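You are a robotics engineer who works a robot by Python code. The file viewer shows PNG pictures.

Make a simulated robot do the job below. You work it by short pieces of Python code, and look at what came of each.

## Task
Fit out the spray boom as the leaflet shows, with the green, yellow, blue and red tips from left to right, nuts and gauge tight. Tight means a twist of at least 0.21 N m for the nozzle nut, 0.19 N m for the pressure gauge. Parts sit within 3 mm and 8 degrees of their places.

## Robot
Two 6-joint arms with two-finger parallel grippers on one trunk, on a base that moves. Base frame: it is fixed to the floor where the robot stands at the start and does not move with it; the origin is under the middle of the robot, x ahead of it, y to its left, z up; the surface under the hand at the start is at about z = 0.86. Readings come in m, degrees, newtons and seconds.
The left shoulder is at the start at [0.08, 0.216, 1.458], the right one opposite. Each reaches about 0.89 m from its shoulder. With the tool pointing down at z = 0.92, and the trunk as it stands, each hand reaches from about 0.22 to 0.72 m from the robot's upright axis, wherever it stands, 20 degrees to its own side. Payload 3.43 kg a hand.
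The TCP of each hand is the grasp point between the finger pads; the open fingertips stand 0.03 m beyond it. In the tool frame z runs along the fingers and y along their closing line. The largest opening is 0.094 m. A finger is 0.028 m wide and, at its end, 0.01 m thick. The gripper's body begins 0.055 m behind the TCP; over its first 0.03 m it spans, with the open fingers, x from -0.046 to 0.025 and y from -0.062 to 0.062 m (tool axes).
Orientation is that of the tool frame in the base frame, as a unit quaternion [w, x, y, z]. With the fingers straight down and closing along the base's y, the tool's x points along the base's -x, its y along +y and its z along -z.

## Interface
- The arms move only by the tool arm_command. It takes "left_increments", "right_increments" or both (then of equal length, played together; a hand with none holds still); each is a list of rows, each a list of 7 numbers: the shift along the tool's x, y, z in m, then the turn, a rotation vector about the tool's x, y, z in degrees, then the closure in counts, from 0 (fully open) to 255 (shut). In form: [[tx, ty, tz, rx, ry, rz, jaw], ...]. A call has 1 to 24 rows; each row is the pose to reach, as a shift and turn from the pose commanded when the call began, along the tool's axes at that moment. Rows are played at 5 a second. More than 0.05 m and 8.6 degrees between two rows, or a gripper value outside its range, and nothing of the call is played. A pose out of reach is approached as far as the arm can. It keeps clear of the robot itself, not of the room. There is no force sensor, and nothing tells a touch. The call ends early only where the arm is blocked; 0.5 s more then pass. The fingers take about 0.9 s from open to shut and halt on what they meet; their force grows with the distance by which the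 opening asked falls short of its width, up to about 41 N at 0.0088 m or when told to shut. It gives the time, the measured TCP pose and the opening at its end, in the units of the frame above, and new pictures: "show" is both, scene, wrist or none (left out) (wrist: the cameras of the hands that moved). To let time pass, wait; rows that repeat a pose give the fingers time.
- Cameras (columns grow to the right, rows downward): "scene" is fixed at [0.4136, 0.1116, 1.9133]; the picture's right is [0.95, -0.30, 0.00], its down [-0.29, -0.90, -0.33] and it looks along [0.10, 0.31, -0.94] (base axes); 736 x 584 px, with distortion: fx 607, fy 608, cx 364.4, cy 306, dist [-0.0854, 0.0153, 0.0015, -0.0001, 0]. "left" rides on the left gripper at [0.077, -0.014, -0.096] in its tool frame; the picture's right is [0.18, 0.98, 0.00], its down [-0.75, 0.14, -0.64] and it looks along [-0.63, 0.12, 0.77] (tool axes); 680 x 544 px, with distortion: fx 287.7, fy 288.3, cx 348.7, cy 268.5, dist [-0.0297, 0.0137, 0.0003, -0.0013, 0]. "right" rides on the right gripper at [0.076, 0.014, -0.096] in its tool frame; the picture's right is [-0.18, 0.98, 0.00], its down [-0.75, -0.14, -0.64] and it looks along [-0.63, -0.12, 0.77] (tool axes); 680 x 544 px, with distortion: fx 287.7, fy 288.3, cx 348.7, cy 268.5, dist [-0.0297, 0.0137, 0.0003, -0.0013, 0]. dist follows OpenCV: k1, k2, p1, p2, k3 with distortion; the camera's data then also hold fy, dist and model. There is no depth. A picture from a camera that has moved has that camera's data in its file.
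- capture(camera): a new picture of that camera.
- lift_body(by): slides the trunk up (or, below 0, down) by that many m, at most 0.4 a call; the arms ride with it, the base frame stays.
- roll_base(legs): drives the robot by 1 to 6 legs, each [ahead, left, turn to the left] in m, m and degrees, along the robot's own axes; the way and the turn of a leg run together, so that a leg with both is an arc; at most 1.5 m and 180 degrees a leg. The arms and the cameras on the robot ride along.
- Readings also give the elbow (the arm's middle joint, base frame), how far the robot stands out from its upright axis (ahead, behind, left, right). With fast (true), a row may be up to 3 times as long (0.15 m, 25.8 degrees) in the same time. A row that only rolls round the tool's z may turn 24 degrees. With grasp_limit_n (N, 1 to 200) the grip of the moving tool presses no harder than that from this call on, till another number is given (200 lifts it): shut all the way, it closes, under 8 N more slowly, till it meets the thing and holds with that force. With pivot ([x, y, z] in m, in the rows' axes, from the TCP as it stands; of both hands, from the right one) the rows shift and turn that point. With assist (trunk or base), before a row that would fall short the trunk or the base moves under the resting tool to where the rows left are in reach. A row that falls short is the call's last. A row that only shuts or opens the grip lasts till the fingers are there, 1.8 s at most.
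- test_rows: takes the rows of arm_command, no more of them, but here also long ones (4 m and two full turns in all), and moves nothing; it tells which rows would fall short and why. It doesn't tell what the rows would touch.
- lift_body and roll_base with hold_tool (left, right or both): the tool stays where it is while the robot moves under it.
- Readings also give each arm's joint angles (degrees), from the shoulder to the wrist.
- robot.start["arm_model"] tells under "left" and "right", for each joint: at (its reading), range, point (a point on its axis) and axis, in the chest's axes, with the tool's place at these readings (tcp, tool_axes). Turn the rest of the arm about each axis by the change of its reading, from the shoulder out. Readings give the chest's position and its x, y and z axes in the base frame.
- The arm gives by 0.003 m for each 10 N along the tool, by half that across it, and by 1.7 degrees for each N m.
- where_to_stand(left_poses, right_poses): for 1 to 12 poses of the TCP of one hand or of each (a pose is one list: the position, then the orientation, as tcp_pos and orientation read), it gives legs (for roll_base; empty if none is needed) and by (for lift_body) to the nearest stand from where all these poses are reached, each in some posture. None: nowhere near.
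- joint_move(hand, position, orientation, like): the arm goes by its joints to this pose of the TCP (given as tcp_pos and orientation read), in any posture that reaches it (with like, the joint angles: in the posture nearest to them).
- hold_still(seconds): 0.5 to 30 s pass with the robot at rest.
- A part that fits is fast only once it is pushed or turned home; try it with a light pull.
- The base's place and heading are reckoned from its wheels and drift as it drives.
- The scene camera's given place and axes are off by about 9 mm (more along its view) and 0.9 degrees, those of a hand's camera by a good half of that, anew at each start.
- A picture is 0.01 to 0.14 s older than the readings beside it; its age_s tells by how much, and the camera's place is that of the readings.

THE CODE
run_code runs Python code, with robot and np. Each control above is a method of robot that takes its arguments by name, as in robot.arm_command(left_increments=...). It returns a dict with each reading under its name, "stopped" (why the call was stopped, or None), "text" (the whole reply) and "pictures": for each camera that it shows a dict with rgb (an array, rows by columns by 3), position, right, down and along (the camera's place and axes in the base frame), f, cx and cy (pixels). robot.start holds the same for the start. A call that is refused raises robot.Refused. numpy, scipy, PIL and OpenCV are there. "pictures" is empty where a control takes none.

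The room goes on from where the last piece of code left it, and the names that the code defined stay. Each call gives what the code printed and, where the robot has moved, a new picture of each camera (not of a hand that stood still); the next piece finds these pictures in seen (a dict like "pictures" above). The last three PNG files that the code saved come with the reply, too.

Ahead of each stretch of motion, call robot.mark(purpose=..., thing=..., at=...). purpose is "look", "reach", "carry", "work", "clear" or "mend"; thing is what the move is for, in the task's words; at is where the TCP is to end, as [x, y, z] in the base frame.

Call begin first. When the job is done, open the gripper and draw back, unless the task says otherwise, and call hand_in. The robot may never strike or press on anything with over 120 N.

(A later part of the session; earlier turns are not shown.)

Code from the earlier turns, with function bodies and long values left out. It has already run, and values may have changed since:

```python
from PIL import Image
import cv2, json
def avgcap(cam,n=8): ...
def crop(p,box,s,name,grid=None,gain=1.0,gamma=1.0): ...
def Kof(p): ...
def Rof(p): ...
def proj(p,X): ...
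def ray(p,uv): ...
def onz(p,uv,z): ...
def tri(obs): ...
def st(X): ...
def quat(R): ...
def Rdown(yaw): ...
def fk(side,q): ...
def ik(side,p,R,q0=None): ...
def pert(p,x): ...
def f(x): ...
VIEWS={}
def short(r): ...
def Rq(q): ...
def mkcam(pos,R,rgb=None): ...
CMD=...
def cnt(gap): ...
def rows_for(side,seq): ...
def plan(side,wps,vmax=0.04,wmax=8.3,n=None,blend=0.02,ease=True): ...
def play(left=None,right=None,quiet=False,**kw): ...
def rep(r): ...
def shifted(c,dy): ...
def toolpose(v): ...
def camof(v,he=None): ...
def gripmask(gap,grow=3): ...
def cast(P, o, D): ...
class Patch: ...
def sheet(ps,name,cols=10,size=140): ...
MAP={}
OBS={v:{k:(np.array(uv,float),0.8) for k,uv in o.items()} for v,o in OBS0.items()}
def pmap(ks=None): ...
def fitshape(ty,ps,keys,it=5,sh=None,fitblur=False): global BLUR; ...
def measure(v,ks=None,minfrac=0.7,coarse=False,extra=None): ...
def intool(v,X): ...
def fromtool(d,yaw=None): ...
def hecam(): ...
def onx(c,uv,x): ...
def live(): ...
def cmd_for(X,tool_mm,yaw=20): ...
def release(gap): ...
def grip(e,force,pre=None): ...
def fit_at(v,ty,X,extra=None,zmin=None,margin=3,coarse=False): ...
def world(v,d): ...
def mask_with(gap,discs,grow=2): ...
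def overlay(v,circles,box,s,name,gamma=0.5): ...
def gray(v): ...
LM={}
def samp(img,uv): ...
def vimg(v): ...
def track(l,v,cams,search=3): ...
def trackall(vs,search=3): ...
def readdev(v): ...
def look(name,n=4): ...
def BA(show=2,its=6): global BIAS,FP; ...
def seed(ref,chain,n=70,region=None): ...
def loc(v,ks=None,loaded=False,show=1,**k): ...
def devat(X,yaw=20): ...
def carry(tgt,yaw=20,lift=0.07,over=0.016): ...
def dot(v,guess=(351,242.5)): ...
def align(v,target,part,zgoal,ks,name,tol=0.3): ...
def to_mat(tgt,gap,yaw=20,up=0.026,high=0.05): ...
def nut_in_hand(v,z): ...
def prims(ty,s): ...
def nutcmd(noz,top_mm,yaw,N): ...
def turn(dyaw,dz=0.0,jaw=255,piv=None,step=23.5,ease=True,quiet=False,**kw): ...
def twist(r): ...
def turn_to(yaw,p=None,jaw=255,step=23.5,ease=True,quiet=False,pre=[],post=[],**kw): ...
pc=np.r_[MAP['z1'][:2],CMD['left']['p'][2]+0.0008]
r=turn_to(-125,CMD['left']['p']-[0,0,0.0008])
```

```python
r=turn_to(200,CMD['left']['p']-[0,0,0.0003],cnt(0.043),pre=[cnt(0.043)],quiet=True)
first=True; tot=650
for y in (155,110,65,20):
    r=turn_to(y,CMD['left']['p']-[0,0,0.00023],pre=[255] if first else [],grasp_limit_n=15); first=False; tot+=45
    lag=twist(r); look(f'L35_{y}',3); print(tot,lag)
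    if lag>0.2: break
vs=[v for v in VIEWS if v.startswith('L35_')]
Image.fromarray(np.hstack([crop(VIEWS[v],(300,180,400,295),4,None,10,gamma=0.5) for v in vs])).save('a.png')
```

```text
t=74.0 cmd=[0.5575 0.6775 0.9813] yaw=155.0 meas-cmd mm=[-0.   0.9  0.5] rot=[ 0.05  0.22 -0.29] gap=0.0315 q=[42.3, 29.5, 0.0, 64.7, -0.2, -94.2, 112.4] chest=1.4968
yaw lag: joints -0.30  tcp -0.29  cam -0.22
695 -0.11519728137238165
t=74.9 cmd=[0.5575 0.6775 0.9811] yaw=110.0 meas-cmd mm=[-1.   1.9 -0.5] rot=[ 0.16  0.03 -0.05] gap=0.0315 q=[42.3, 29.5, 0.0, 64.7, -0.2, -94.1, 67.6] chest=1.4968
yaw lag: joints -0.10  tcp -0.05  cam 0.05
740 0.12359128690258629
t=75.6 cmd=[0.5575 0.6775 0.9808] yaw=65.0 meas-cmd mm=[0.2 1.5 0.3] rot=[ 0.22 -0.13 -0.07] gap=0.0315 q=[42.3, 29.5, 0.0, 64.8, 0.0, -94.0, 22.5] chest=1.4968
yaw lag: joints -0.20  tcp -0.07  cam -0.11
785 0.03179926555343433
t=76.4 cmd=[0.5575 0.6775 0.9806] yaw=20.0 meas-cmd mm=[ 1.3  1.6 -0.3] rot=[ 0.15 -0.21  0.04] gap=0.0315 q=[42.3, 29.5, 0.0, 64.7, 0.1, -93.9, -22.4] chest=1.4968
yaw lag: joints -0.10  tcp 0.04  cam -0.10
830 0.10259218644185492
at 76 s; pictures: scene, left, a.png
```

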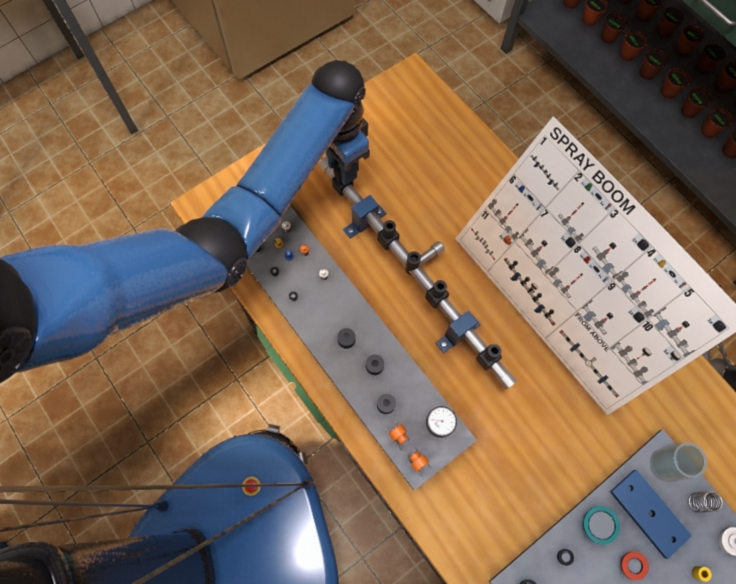

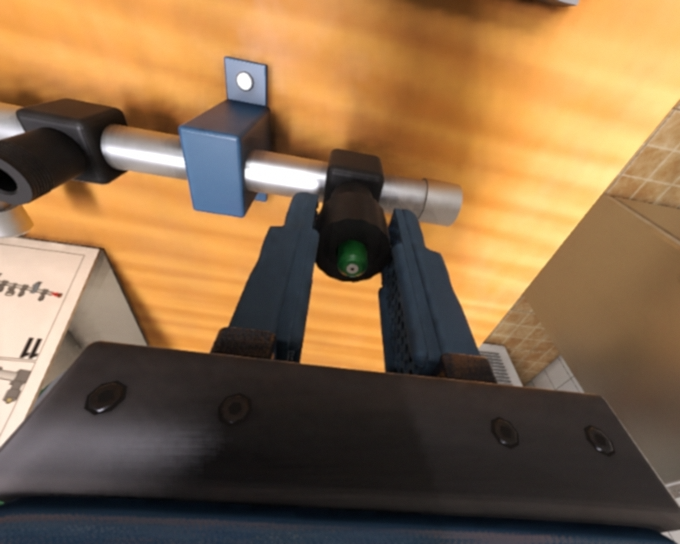

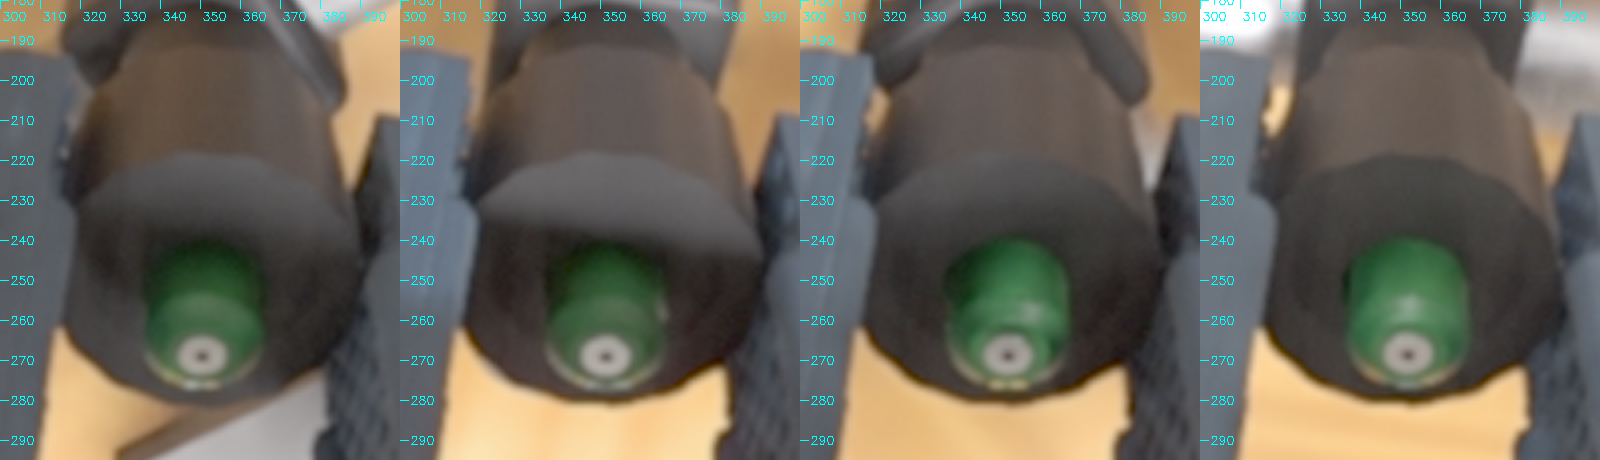

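```python
def flutes(v,z=11.0,plot=False):
    c=hecam(); I=VIEWS[v]['rgb'].astype(np.float32); ang=np.radians(np.arange(125,236,1.0)); rs=np.arange(13,19,0.05); R=[]
    for a in ang:
        uv=proj(c,np.c_[0.5+rs*np.cos(a),0.1+rs*np.sin(a),np.full(len(rs),z)]/1000); s=samp(I,uv).mean(1)
        h=(np.median(s[:15])+np.median(s[-15:]))/2; i=np.argmax(s>h); R.append(rs[i])
    R=np.array(R); A=np.c_[np.ones(len(ang)),np.cos(ang),np.sin(ang)]; res=R-A@np.linalg.lstsq(A,R,rcond=None)[0]
    out={}
    for n in(14,16,18,20): zc=(res*np.exp(-1j*n*(ang-np.pi))).mean()*2; out[n]=(round(abs(zc),2),round(-np.degrees(np.angle(zc))/n,1))
    return out,R[35:76].mean()
for v in ['L26','L29','L30','L31','L32','L33','L34']+vs:
    o,r_=flutes(v); d=dot(v,(350.5,{'L26':255,'L29':261,'L30':261,'L31':262,'L32':265,'L33':266,'L34':267}.get(v,268.5))); print(v,o,round(r_,2),d)
loc('L35_20',['z2','sL'],True); print(intool('L35_20',MAP['z1']))
```

```text
L26 {14: (np.float64(0.35), np.float64(10.8)), 16: (np.float64(0.23), np.float64(9.5)), 18: (np.float64(0.34), np.float64(8.6)), 20: (np.float64(0.49), np.float64(-8.0))} 14.98 [347.  255.5]
L29 {14: (np.float64(0.59), np.float64(-12.7)), 16: (np.float64(0.45), np.float64(-7.7)), 18: (np.float64(0.19), np.float64(-0.2)), 20: (np.float64(0.21), np.float64(0.8))} 14.64 [349.8 260.7]
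L30 {14: (np.float64(0.15), np.float64(9.5)), 16: (np.float64(0.11), np.float64(7.8)), 18: (np.float64(0.04), np.float64(5.7)), 20: (np.float64(0.02), np.float64(-6.4))} 14.5 [352.  260.9]
L31 {14: (np.float64(0.15), np.float64(8.3)), 16: (np.float64(0.16), np.float64(7.4)), 18: (np.float64(0.03), np.float64(8.2)), 20: (np.float64(0.03), np.float64(-3.3))} 14.32 [349.9 262. ]
L32 {14: (np.float64(0.29), np.float64(-11.1)), 16: (np.float64(0.54), np.float64(-7.7)), 18: (np.float64(0.33), np.float64(-4.1)), 20: (np.float64(0.4), np.float64(-0.3))} 15.72 [348.  264.9]
L33 {14: (np.float64(0.12), np.float64(-8.0)), 16: (np.float64(0.21), np.float64(-4.7)), 18: (np.float64(0.08), np.float64(-3.1)), 20: (np.float64(0.05), np.float64(6.8))} 15.76 [351.7 265.8]
L34 {14: (np.float64(0.07), np.float64(-6.1)), 16: (np.float64(0.14), np.float64(-4.7)), 18: (np.float64(0.07), np.float64(-4.7)), 20: (np.float64(0.03), np.float64(6.9))} 15.75 [349.4 267.1]
L35_155 {14: (np.float64(0.41), np.float64(5.1)), 16: (np.float64(0.33), np.float64(2.0)), 18: (np.float64(0.18), np.float64(-0.3)), 20: (np.float64(0.26), np.float64(-7.2))} 14.76 [350.5 268.9]
L35_110 {14: (np.float64(0.09), np.float64(8.3)), 16: (np.float64(0.13), np.float64(4.0)), 18: (np.float64(0.14), np.float64(3.0)), 20: (np.float64(0.01), np.float64(3.3))} 16.18 [351.5 269. ]
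L35_65 {14: (np.float64(0.07), np.float64(8.4)), 16: (np.float64(0.17), np.float64(4.8)), 18: (np.float64(0.13), np.float64(4.1)), 20: (np.float64(0.01), np.float64(-7.3))} 16.2 [351.9 268.8]
L35_20 {14: (np.float64(0.07), np.float64(8.5)), 16: (np.float64(0.15), np.float64(4.4)), 18: (np.float64(0.13), np.float64(3.7)), 20: (np.float64(0.01), np.float64(7.4))} 16.05 [351.9 268.8]
cost 569 HE [ 69.43 -12.15 -82.32] [ 0.61 -0.26  0.28] bias [0.1 0.4 0. ] [ 0.07  0.1  -0.1 ]
  L35_20 [53.   0.8] dev [ 1.45  0.51 -0.52] [-0.11 -0.25  0.06]
[ 1.6739  0.0602 22.5617]
at 76 s; pictures: none, as the robot has not moved
```

```python
r=turn_to(-10,CMD['left']['p']-[0,0,0.0001],step=15); lag=twist(r); look('L36',6)
print(flutes('L36'),dot('L36',(351,268.5)))
Image.fromarray(np.hstack([crop(VIEWS[v],(300,180,400,295),7,None,10,gamma=0.5) for v in('L35_20','L36')])).save('a.png')
```

```text
t=77.2 cmd=[0.5575 0.6775 0.9805] yaw=-10.0 meas-cmd mm=[ 1.7  0.7 -0.9] rot=[0.   0.   0.13] gap=0.0315 q=[42.1, 29.5, 0.0, 64.6, -0.1, -94.1, -52.2] chest=1.4968
yaw lag: joints -0.10  tcp 0.13  cam 0.12
({14: (np.float64(0.07), np.float64(7.7)), 16: (np.float64(0.16), np.float64(4.4)), 18: (np.float64(0.13), np.float64(3.9)), 20: (np.float64(0.01), np.float64(8.8))}, np.float64(16.106097560975652)) [351.6 268.3]
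at 77 s; pictures: scene, left, a.png
```

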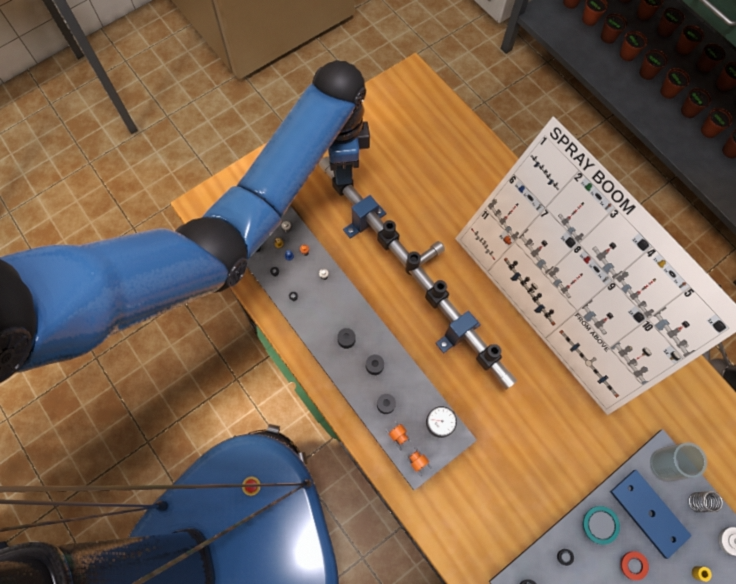

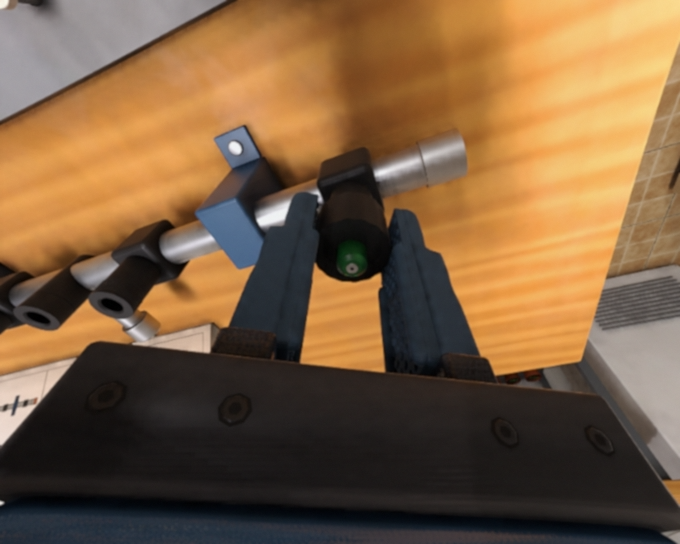

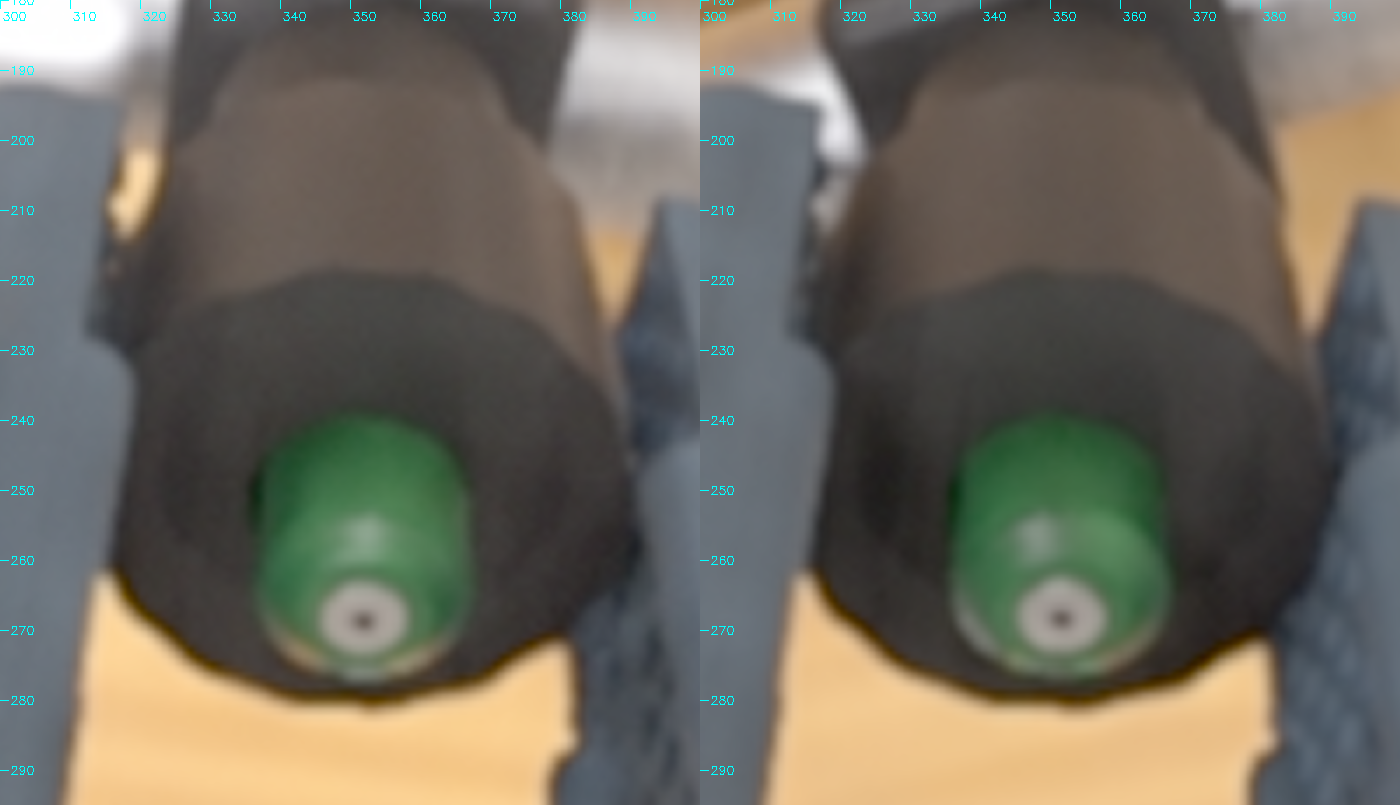

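```python
tot=860
for y in (-45,-80,-115):
    r=turn_to(y,CMD['left']['p']-[0,0,0.0001],step=18); tot+=35
    lag=twist(r); v=f'L37_{-y}'; look(v,4); print(tot,round(lag,2),flutes(v)[0][16],dot(v,(351,268.5)))
    if lag>0.5: break
vs=[v for v in VIEWS if v.startswith('L37_')]
Image.fromarray(np.hstack([crop(VIEWS[v],(300,180,400,295),5,None,10,gamma=0.5) for v in vs])).save('a.png')
```

```text
t=78.0 cmd=[0.5575 0.6775 0.9804] yaw=-45.0 meas-cmd mm=[ 1.3  0.2 -0.9] rot=[ 0.11 -0.04 -0.28] gap=0.0315 q=[42.2, 29.5, 0.0, 64.5, 0.0, -93.9, -87.5] chest=1.4982
yaw lag: joints -0.30  tcp -0.28  cam -0.17
895 -0.09 (np.float64(0.23), np.float64(6.5)) [350.8 268.4]
t=78.8 cmd=[0.5575 0.6775 0.9803] yaw=-80.0 meas-cmd mm=[ 1.2 -0.7  0.1] rot=[ 0.01 -0.16  0.07] gap=0.0315 q=[42.2, 29.4, 0.0, 64.8, 0.1, -94.0, -122.3] chest=1.4981
yaw lag: joints -0.10  tcp 0.07  cam 0.03
930 0.16 (np.float64(0.31), np.float64(-1.0)) [350.1 268.8]
t=79.6 cmd=[0.5575 0.6775 0.9802] yaw=-115.0 meas-cmd mm=[-0.5 -1.5  0.2] rot=[-0.06  0.1  -0.07] gap=0.0315 q=[42.3, 29.4, 0.0, 64.6, 0.2, -94.0, -157.5] chest=1.4981
yaw lag: joints -0.20  tcp -0.07  cam -0.16
965 0.02 (np.float64(0.15), np.float64(4.5)) [349.9 269.2]
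at 80 s; pictures: scene, left, a.png
```

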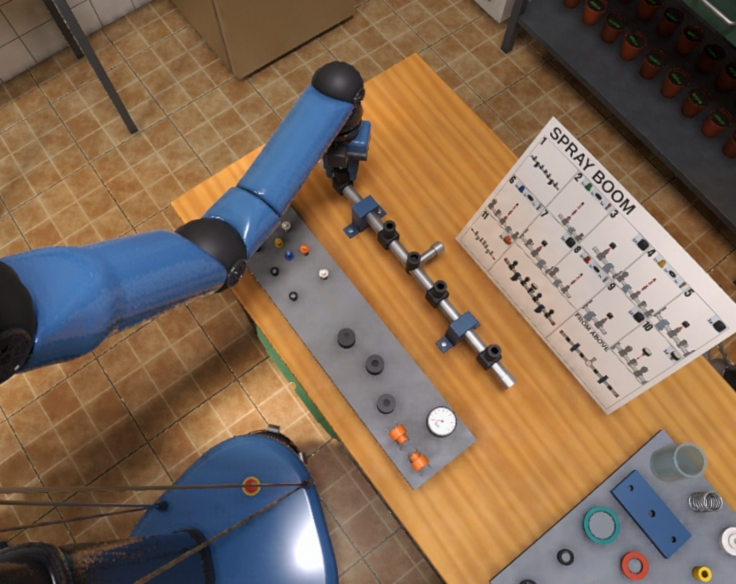

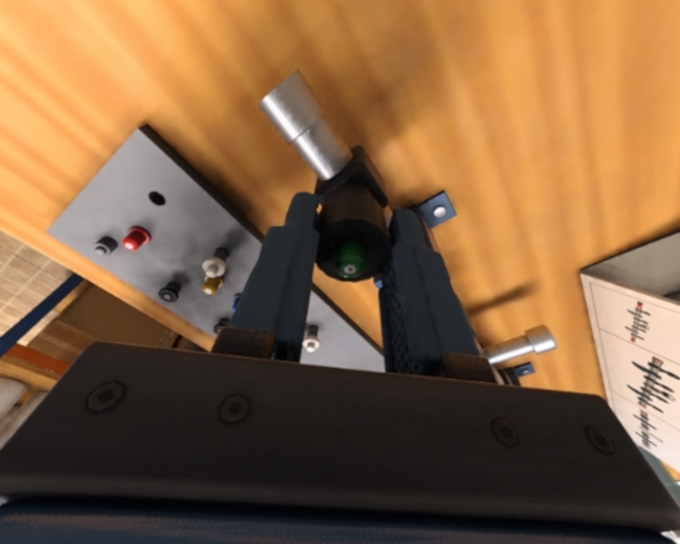

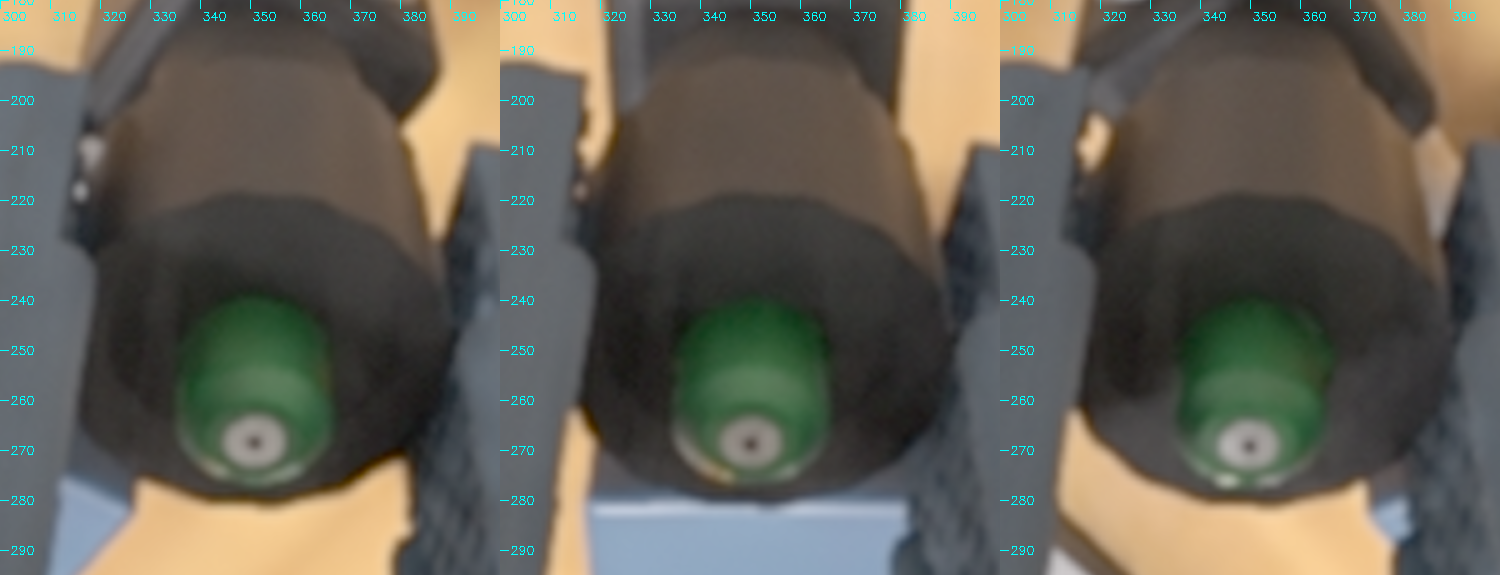

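```python
for v in ['L31','L34','L35_155','L35_110','L35_65','L36','L37_45','L37_80','L37_115']:
    VIEWS[v]['sig']=(0.003,np.radians(0.4)); measure(v,[k for k in live() if k not in('z1','n4')],minfrac=0.9,coarse=True); print(v,list(OBS[v]))
BA(0)
seed('L34',['L37_115'],50)
vv=['L31','L34','L35_155','L35_110','L35_65','L36','L37_45','L37_80','L37_115']
for v in vv: measure(v,list(OBS[v]),minfrac=0.9) if OBS[v] else None
trackall(vv,4); BA(0); trackall(vv,0); BA(0)
for v in ['L29','L30','L31','L32','L33','L34','L35_155','L35_110','L35_65','L35_20','L36','L37_45','L37_80','L37_115']:
    z=intool(v,MAP['z1']); n=len(OBS[v])+sum(v in l['obs'] for l in LM.values()); d=dot(v,(350.5,{'L29':261,'L30':261,'L31':262,'L32':265,'L33':266,'L34':267}.get(v,268.5)))
    print(v,n,'noz',np.round(z,2),'dev',np.round(VIEWS[v]['dev'][:3]*1000,1),np.round(np.degrees(VIEWS[v]['dev'][3:]),2),'tip top',round(z[2]-onx(hecam(),d,z[0]/1000)[2]*1000,2))
Image.fromarray(np.hstack([crop(VIEWS[v],(305,150,400,290),4,None,10,gamma=0.45) for v in('L30','L33','L35_20','L37_115')])).save('a.png')
```

```text
L31 ['red', 'w1']
L34 ['red', 'w1']
L35_155 ['g1', 'g2', 'o1', 'w1', 'sL']
L35_110 ['g3', 'yellow', 'blue', 'red', 'o1', 'w2', 'sL']
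L35_65 ['sL']
L36 ['z2', 'sL']
L37_45 ['blue', 'o1', 'w1', 'n2', 'n3']
L37_80 ['g1', 'g2', 'g3', 'yellow', 'blue', 'red', 'o1', 'w2']
L37_115 ['red', 'sL']
seeded 33
L29 47 noz [ 0.49  0.14 28.4 ] dev [0.3 0.2 2.2] [ 0.07 -0.26  0.09] tip top 22.96
L30 55 noz [ 1.59  0.01 27.24] dev [0.5 0.4 1.6] [-0.1   0.03  0.14] tip top 23.12
L31 38 noz [ 0.59 -0.17 26.84] dev [0.4 0.2 1.6] [-0.06 -0.21 -0.06] tip top 22.32
L32 42 noz [ 0.1  -0.4  26.16] dev [ 0.1 -0.4  0.1] [ 0.14 -0.03  0.29] tip top 22.97
L33 55 noz [ 1.07 -0.   25.09] dev [ 1.   0.4 -0.1] [-0.06 -0.12 -0.21] tip top 23.3
L34 40 noz [ 0.04 -0.19 24.67] dev [ 0.1 -0.1  0.3] [-0.08 -0.04 -0.02] tip top 22.6
L35_155 17 noz [ 0.21  0.27 23.62] dev [ 0.   0.3 -0.2] [ 0.04  0.15 -0.1 ] tip top 22.72
L35_110 7 noz [ 1.09  0.7  23.83] dev [0.3 1.3 0.2] [ 0.03 -0.    0.13] tip top 23.96
L35_65 15 noz [ 0.91  0.98 22.87] dev [ 1.2  0.4 -0.5] [ 0.1  -0.3  -0.07] tip top 22.63
L35_20 53 noz [ 1.62  0.02 22.77] dev [ 1.5  0.6 -0.4] [-0.09 -0.23  0.06] tip top 23.38
L36 17 noz [ 1.23 -0.63 23.22] dev [1.3 0.4 0.2] [ 0.08 -0.04  0.15] tip top 23.1
L37_45 6 noz [ 0.95 -0.47 22.96] dev [ 1.  -0.3 -0. ] [ 0.12 -0.13 -0.03] tip top 22.62
L37_80 13 noz [ 0.61 -0.47 22.88] dev [ 0.5 -0.5  0. ] [ 0.06 -0.24  0.24] tip top 22.43
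L37_115 25 noz [ 0.36 -0.11 22.36] dev [-0.1 -0.2 -0.4] [-0.24 -0.19  0.04] tip top 21.87
at 80 s; pictures: a.png
```

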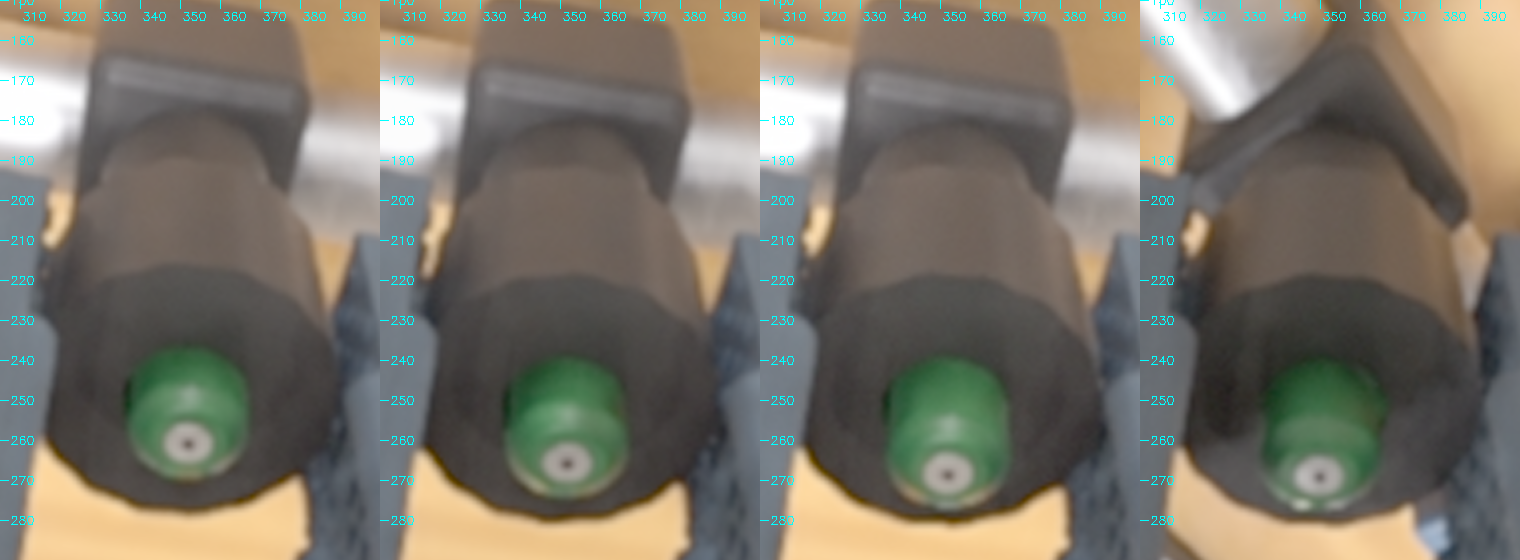

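```python
r=turn_to(110,CMD['left']['p'],cnt(0.043),pre=[cnt(0.043)],quiet=True)
r=play([(CMD['left']['p'],110,255)],grasp_limit_n=15); twist(r); look('L38_0',4); print(flutes('L38_0')[0][16],dot('L38_0',(351,268.5)))
tot=965
for i,y in enumerate((75,40,5,-30)):
    r=turn_to(y,CMD['left']['p']-[0,0,0.00015],step=18); tot+=35
    lag=twist(r); v=f'L38_{i+1}'; look(v,4); ph=flutes(v)[0][16]; print(tot,round(lag,2),ph,dot(v,(351,268.5)))
    if lag>0.4 or abs(ph[1]-flutes('L38_0')[0][16][1])>3: break
vs=[v for v in VIEWS if v.startswith('L38_')]
Image.fromarray(np.hstack([crop(VIEWS[v],(305,180,395,295),4,None,10,gamma=0.5) for v in vs])).save('a.png')
```

```text
t=84.6 cmd=[0.5575 0.6775 0.9802] yaw=110.0 meas-cmd mm=[-0.   0.5 -0.3] rot=[ 0.13  0.19 -0.05] gap=0.0311 q=[42.2, 29.6, 0.0, 64.3, -0.1, -93.9, 67.5] chest=1.4981
yaw lag: joints -0.30  tcp -0.05  cam -0.10
(np.float64(0.08), np.float64(7.2)) [350.9 272. ]
t=85.5 cmd=[0.5575 0.6775 0.9801] yaw=75.0 meas-cmd mm=[-0.   0.5 -0.3] rot=[ 0.09  0.07 -0.11] gap=0.0311 q=[42.3, 29.4, 0.0, 64.6, -0.1, -93.9, 32.4] chest=1.4981
yaw lag: joints -0.30  tcp -0.11  cam -0.17
1000 -0.04 (np.float64(0.12), np.float64(6.1)) [351.4 272. ]
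t=86.2 cmd=[0.5575 0.6775 0.9799] yaw=40.0 meas-cmd mm=[ 1.4 -0.4 -0.1] rot=[ 0.19 -0.18 -0.12] gap=0.0311 q=[42.3, 29.4, 0.0, 64.6, 0.0, -93.8, -2.5] chest=1.4981
yaw lag: joints -0.20  tcp -0.12  cam -0.09
1035 0.02 (np.float64(0.12), np.float64(5.3)) [351.6 272. ]
t=87.0 cmd=[0.5575 0.6775 0.9798] yaw=5.0 meas-cmd mm=[ 1.4 -0.5 -0.1] rot=[ 0.12 -0.11  0.39] gap=0.0311 q=[42.3, 29.3, 0.0, 64.8, 0.1, -93.9, -37.1] chest=1.497
yaw lag: joints 0.20  tcp 0.39  cam 0.29
1070 0.45 (np.float64(0.14), np.float64(4.8)) [351.3 271.6]
at 87 s; pictures: scene, left, a.png
```

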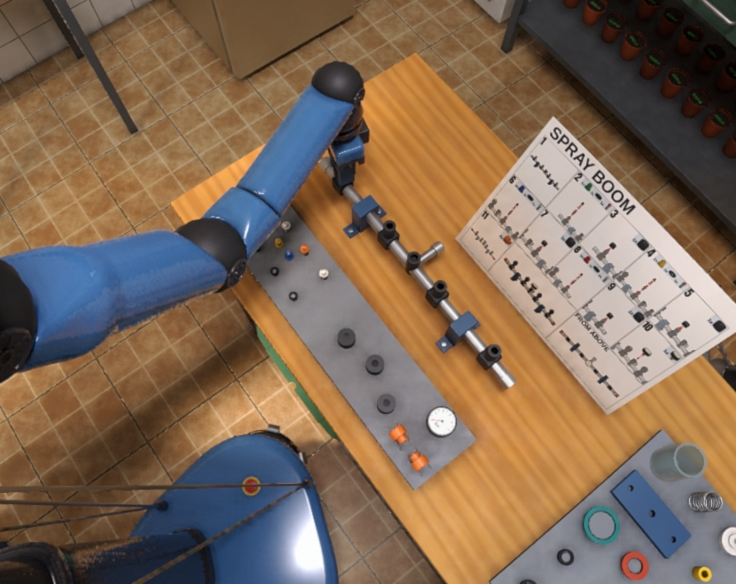

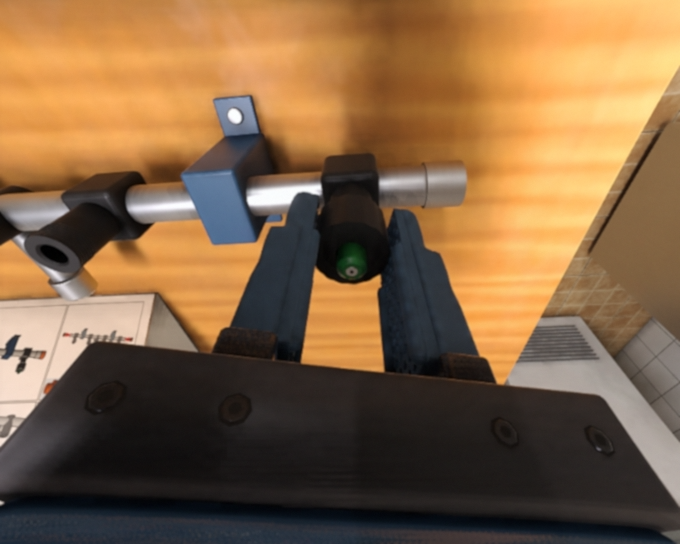

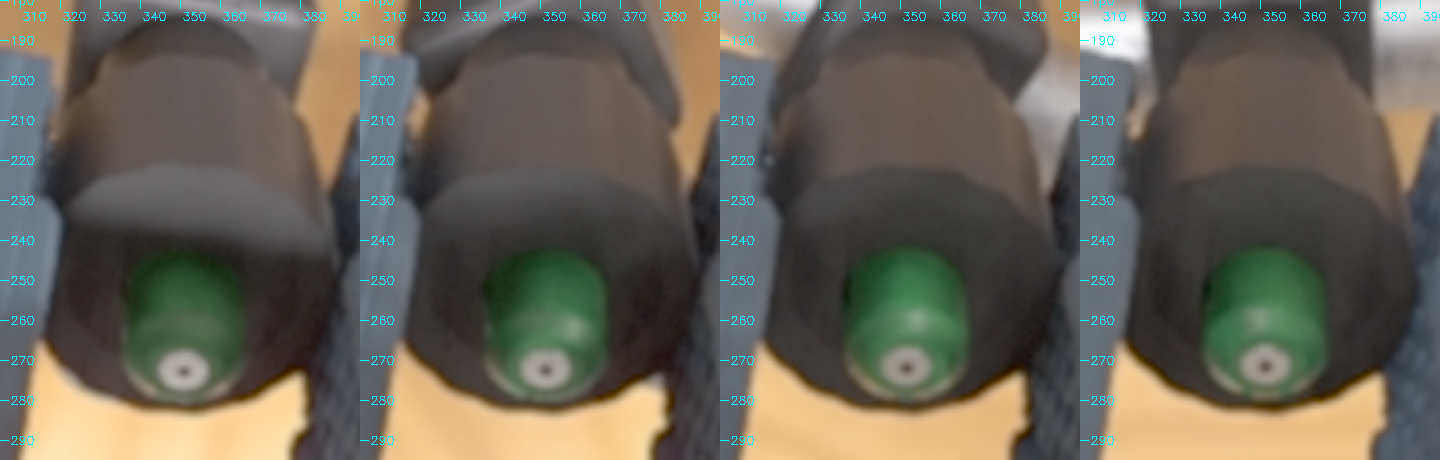

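```python
r=turn_to(-5,step=5); lag=twist(r); look('L39',6); print(round(lag,2),flutes('L39')[0][16],dot('L39',(351,271.5)))
Image.fromarray(np.hstack([crop(VIEWS[v],(305,200,395,295),8,None,10,gamma=0.5) for v in('L38_3','L39')])).save('a.png')
```

```text
t=87.8 cmd=[0.5575 0.6775 0.9798] yaw=-5.0 meas-cmd mm=[ 1.3 -0.5 -0.1] rot=[ 0.1  -0.23 -0.04] gap=0.0311 q=[42.3, 29.3, 0.0, 64.9, 0.1, -93.9, -47.4] chest=1.497
yaw lag: joints -0.10  tcp -0.04  cam 0.03
0.12 (np.float64(0.13), np.float64(4.7)) [351.3 271.5]
at 88 s; pictures: scene, left, a.png
```

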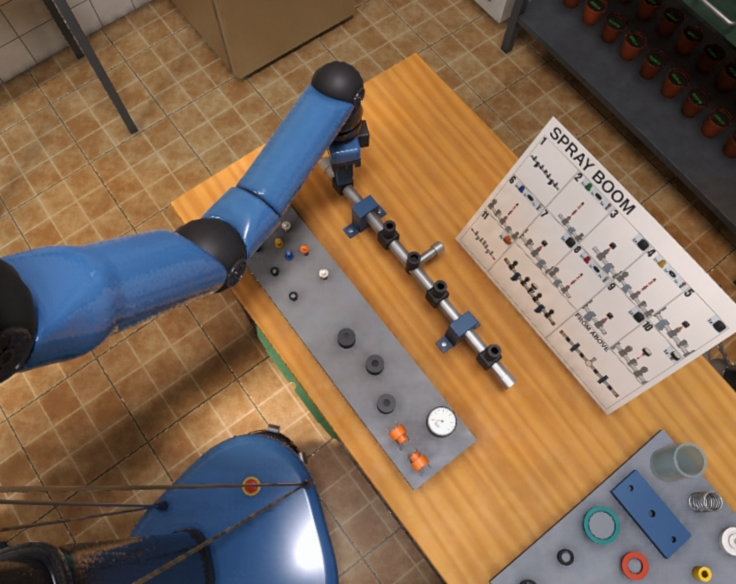

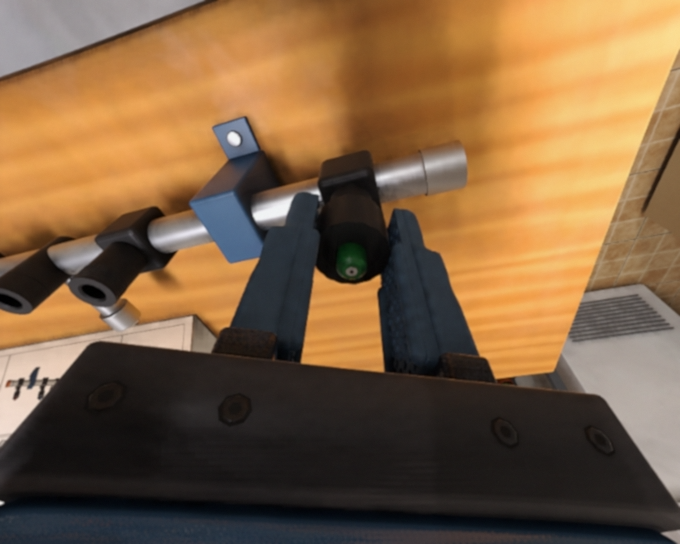

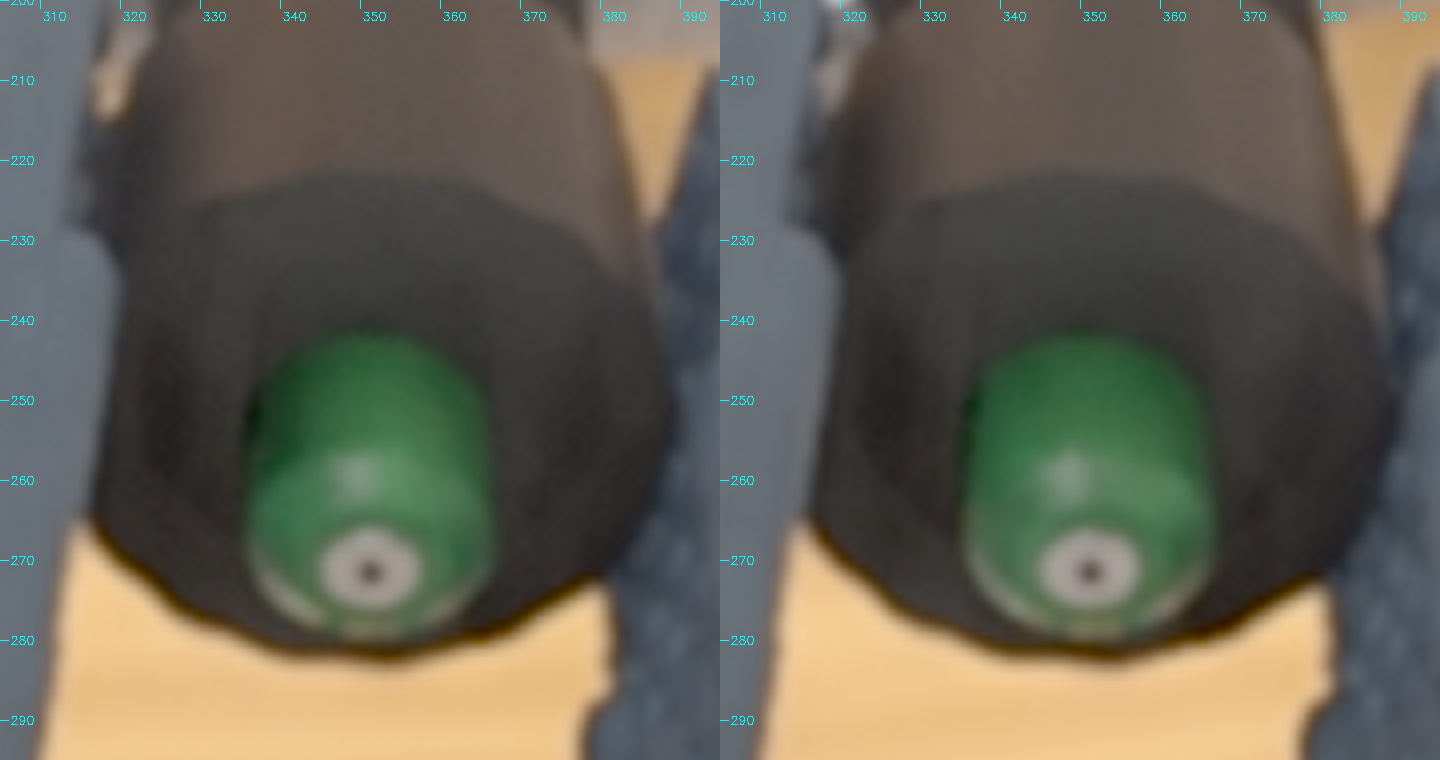

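```python
vv=['L38_0','L38_1','L38_2','L38_3','L39']
for v in vv: VIEWS[v]['sig']=(0.003,np.radians(0.4)); measure(v,[k for k in live() if k not in('z1','n4')],minfrac=0.9,coarse=True)
BA(0); trackall(vv,4); BA(0); trackall(vv,0); BA(0)
def nut_height(v,noz):
    """height of the nut's top over the nozzle top, from its far silhouette and near top edge, nut centred on the nozzle"""
    z=intool(v,MAP[noz]); c=hecam(); I=VIEWS[v]['rgb'].astype(np.float32); zs=np.arange(5,17,0.05); out=[]
    for a0,a1 in((150,210),(-35,35)):
        ang=np.radians(np.arange(a0,a1+1,2.0))
        pr=np.array([samp(I,proj(c,np.c_[z[0]+15.8*np.cos(ang),z[1]+15.8*np.sin(ang),np.full(len(ang),q)]/1000)).mean() for q in zs])
        g=np.abs(np.gradient(cv2.GaussianBlur(pr[None],(0,0),6)[0])); w=np.clip(g-0.6*g.max(),0,None); out.append(z[2]-(w@zs)/w.sum())
    return np.round(out,2)
for v,t in [('L27',-1),('L29',0),('L30',180),('L31',325),('L32',325),('L33',505),('L34',650),('L35_155',695),('L35_110',740),('L35_65',785),('L35_20',830),('L36',860),('L37_45',895),('L37_80',930),('L37_115',965),('L38_0',965),('L38_1',1000),('L38_2',1035),('L38_3',1070),('L39',1080)]:
    z=intool(v,MAP['z1']); print(v,t,len(OBS[v])+sum(v in l['obs'] for l in LM.values()),np.round(z,1),nut_height(v,'z1'),'yawdev',round(np.degrees(VIEWS[v]['dev'][5]),2))
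```

```text
L27 -1 49 [ 1.1  0.5 31.8] [20.16 20.36] yawdev 0.14
L29 0 47 [ 0.5  0.1 28.4] [16.04 15.53] yawdev 0.1
L30 180 55 [ 1.6 -0.  27.5] [16.12 16.86] yawdev 0.12
L31 325 38 [ 0.6 -0.2 26.9] [14.45 14.59] yawdev -0.06
L32 325 42 [ 0.1 -0.4 26.2] [14.71 16.71] yawdev 0.3
L33 505 55 [ 1.1 -0.1 25.3] [14.85 15.81] yawdev -0.22
L34 650 40 [ 0.  -0.2 24.7] [13.19 13.35] yawdev -0.02
L35_155 695 17 [ 0.2  0.3 23.6] [12.63 12.08] yawdev -0.08
L35_110 740 7 [ 1.1  0.8 23.8] [13.53 13.67] yawdev 0.12
L35_65 785 15 [ 1.   0.8 23. ] [12.74 13.99] yawdev -0.07
L35_20 830 53 [ 1.6 -0.  23. ] [13.39 14.42] yawdev 0.05
L36 860 17 [ 1.2 -0.5 23.3] [13.22 13.72] yawdev 0.19
L37_45 895 6 [ 1.  -0.5 23. ] [12.82 13.18] yawdev -0.03
L37_80 930 13 [ 0.6 -0.6 23. ] [12.46 12.45] yawdev 0.23
L37_115 965 25 [ 0.4 -0.1 22.4] [11.46 11.49] yawdev 0.03
L38_0 965 7 [-0.   0.7 23. ] [12.89 13.1 ] yawdev -0.01
L38_1 1000 5 [ 0.2  0.8 22.9] [12.98 15.71] yawdev -0.1
L38_2 1035 28 [ 0.6  0.6 21.8] [12.34 13.3 ] yawdev -0.06
L38_3 1070 35 [ 0.3 -0.3 22.2] [12.47 13.33] yawdev 0.58
L39 1080 23 [ 0.3 -0.4 22.4] [12.57 13.44] yawdev 0.18
at 88 s; pictures: none, as the robot has not moved
```

```python
tot=1080; ph0=flutes('L39')[0][16][1]
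for i,y in enumerate((-37,-69,-101,-128)):
    tot+=CMD['left']['yaw']-y; r=turn_to(y,CMD['left']['p']-[0,0,0.00012],step=18)
    lag=twist(r); v=f'L40_{i}'; look(v,4); ph=flutes(v)[0][16]; print(tot,round(lag,2),ph,dot(v,(351,271)))
    if lag>0.55 or (abs(ph[1]-ph0)>3.5 and ph[0]<0.2): break
vs=[v for v in VIEWS if v.startswith('L40_')]
Image.fromarray(np.hstack([crop(VIEWS[v],(305,200,395,295),5,None,10,gamma=0.4) for v in vs])).save('a.png')
```

```text
t=88.5 cmd=[0.5575 0.6775 0.9796] yaw=-37.0 meas-cmd mm=[-0.4  1.4 -1.7] rot=[0.14 0.07 0.53] gap=0.0317 q=[42.3, 29.4, 0.0, 64.6, -0.2, -93.9, -78.9] chest=1.4966
yaw lag: joints 0.40  tcp 0.53  cam 0.47
1112.0 0.62 (np.float64(0.21), np.float64(-6.4)) [350.1 273.9]
at 88 s; pictures: scene, left, a.png
```

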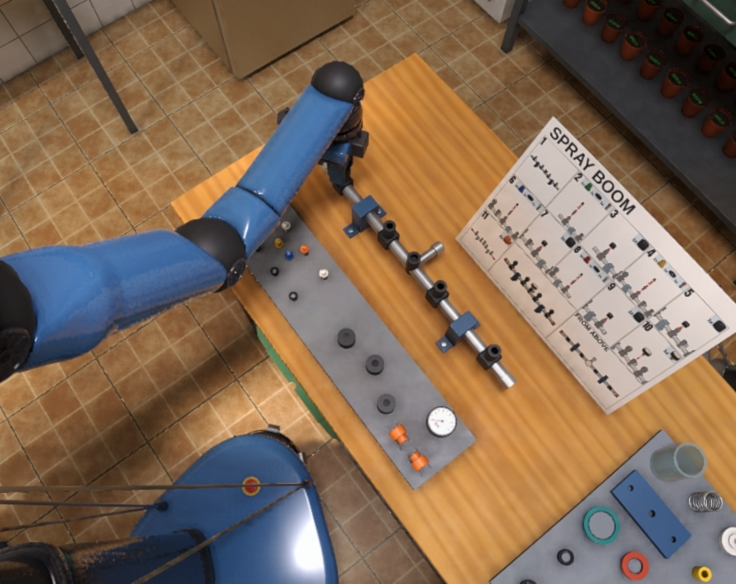

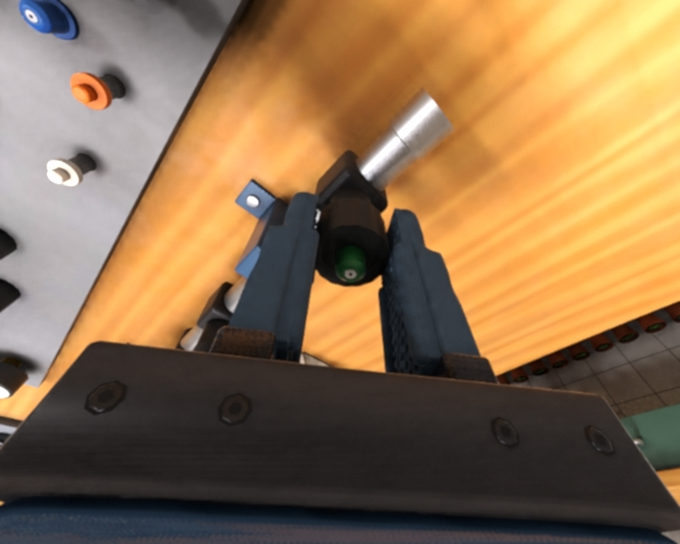

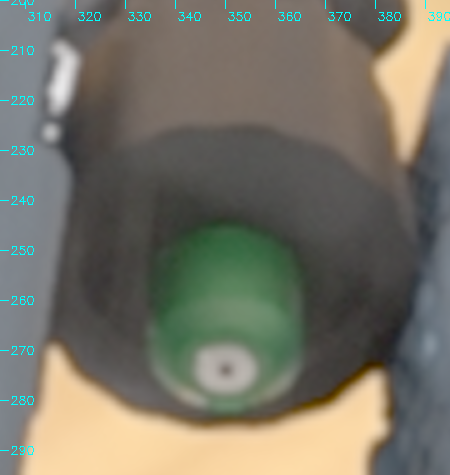

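```python
r=turn_to(-47,step=5,grasp_limit_n=21); lag=twist(r); look('L41',6); print(round(lag,2),flutes('L41')[0][16],dot('L41',(350,274)))
Image.fromarray(np.hstack([crop(VIEWS[v],(305,200,395,295),8,None,10,gamma=0.4) for v in('L40_0','L41')])).save('a.png')
```

```text
t=89.3 cmd=[0.5575 0.6775 0.9796] yaw=-47.0 meas-cmd mm=[ 0.2  0.9 -0.5] rot=[0.15 0.06 0.23] gap=0.0313 q=[42.3, 29.4, 0.0, 64.5, -0.2, -93.9, -89.1] chest=1.4965
yaw lag: joints 0.20  tcp 0.23  cam 0.35
0.41 (np.float64(0.07), np.float64(7.2)) [350.3 271.9]
at 89 s; pictures: scene, left, a.png
```

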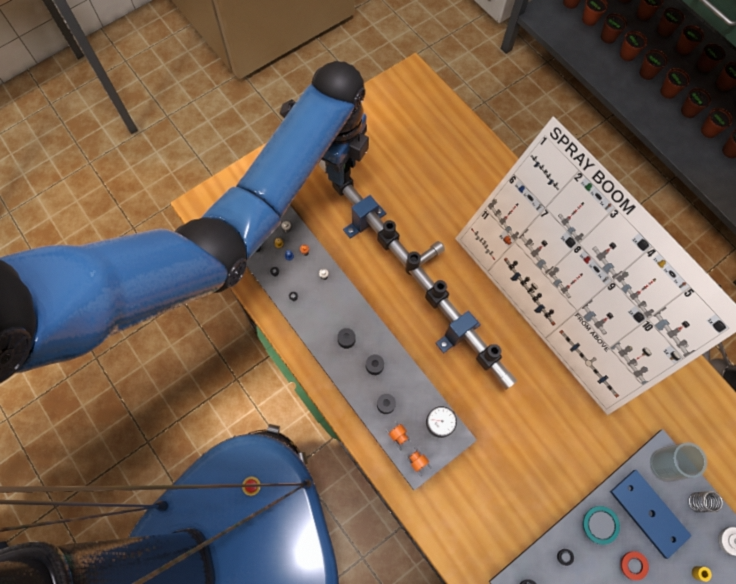

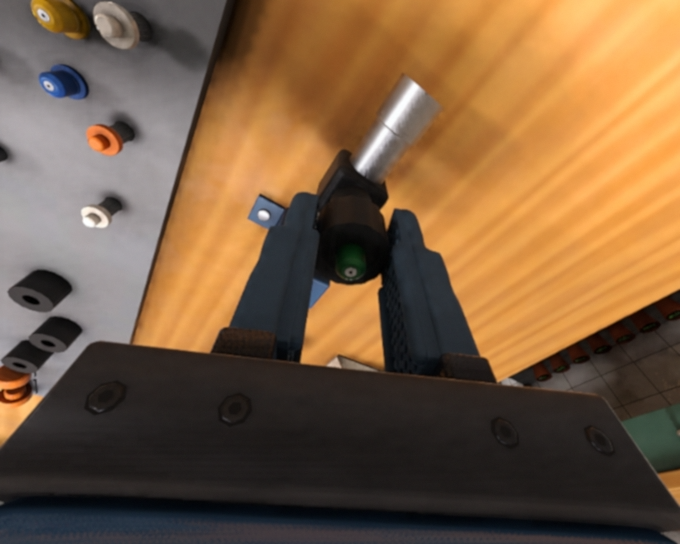

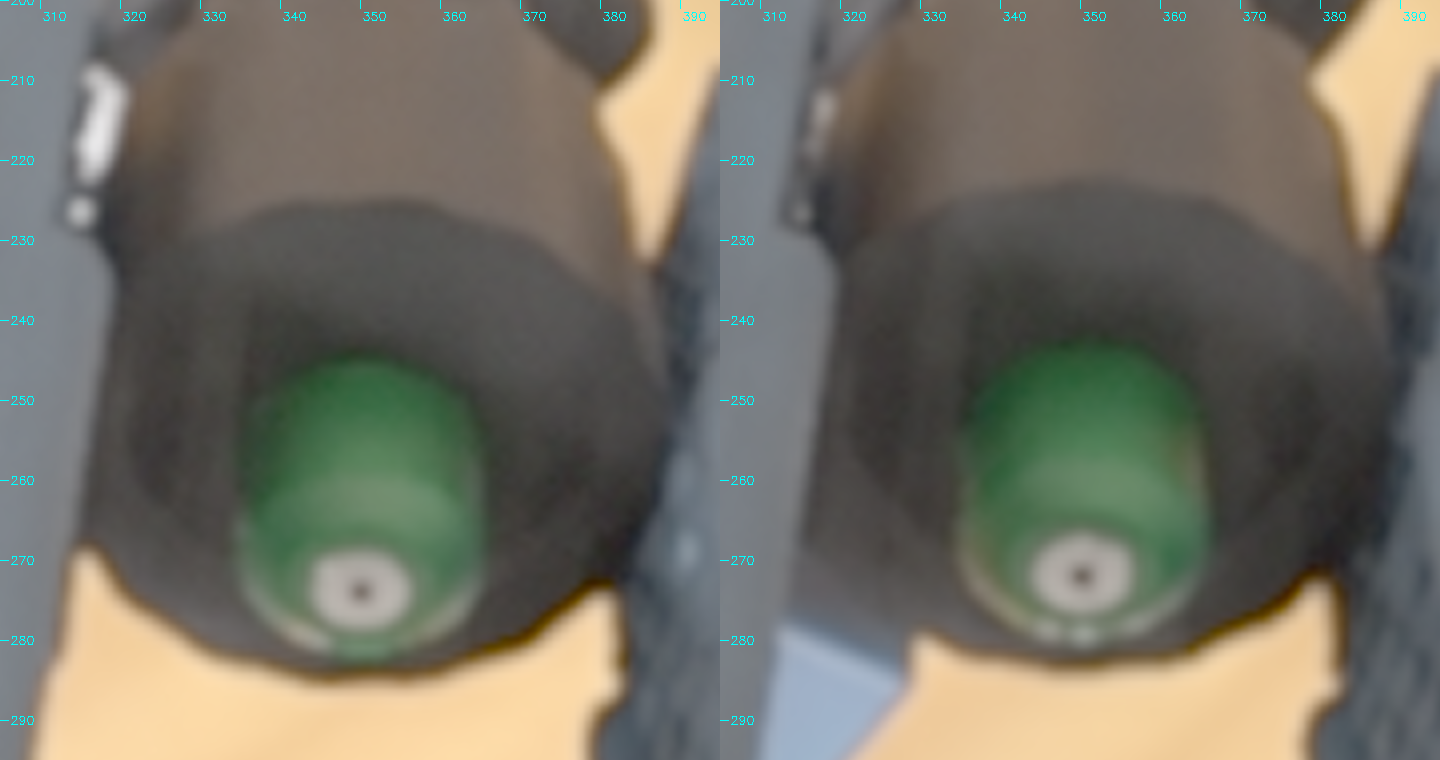

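```python
SZ=31.0
robot.mark(purpose='clear',thing='nozzle nut',at=list(CMD['left']['p']+[0,0,0.04]))
release(0.044)
tgt=cmd_for(MAP['o1'],[0,0.15,SZ])
robot.mark(purpose='reach',thing='orange strainer',at=list(tgt))
r=play(to_mat(tgt,0.026,20,up=0.05)); look('L42',5)
loc('L42',[k for k in live() if k!='z1']); print(intool('L42',MAP['o1']))
crop(VIEWS['L42'],(290,170,420,280),7,'a.png',10,gamma=0.6)
S=avgcap('scene',4); crop(S,(300,140,400,240),8,'b.png')
```

```text
t=93.4 cmd=[0.4556 0.5763 0.9221] yaw=20.0 meas-cmd mm=[-1.  -0.7 -0.1] rot=[0.11 0.02 0.04] gap=0.0266 q=[41.2, 4.5, 0.0, 90.2, -0.2, -94.4, -21.2] chest=1.4972
cost 813 HE [ 69.41 -12.21 -82.31] [ 0.57 -0.23  0.28] bias [ 0.1  0.3 -0.1] [ 0.07  0.08 -0.06]
  L42 [8.  1.3] dev [-0.62 -1.5   0.21] [0.15 0.01 0.17]
[-1.1148  1.29   31.1819]
at 93 s; pictures: scene, left, a.png, b.png
```

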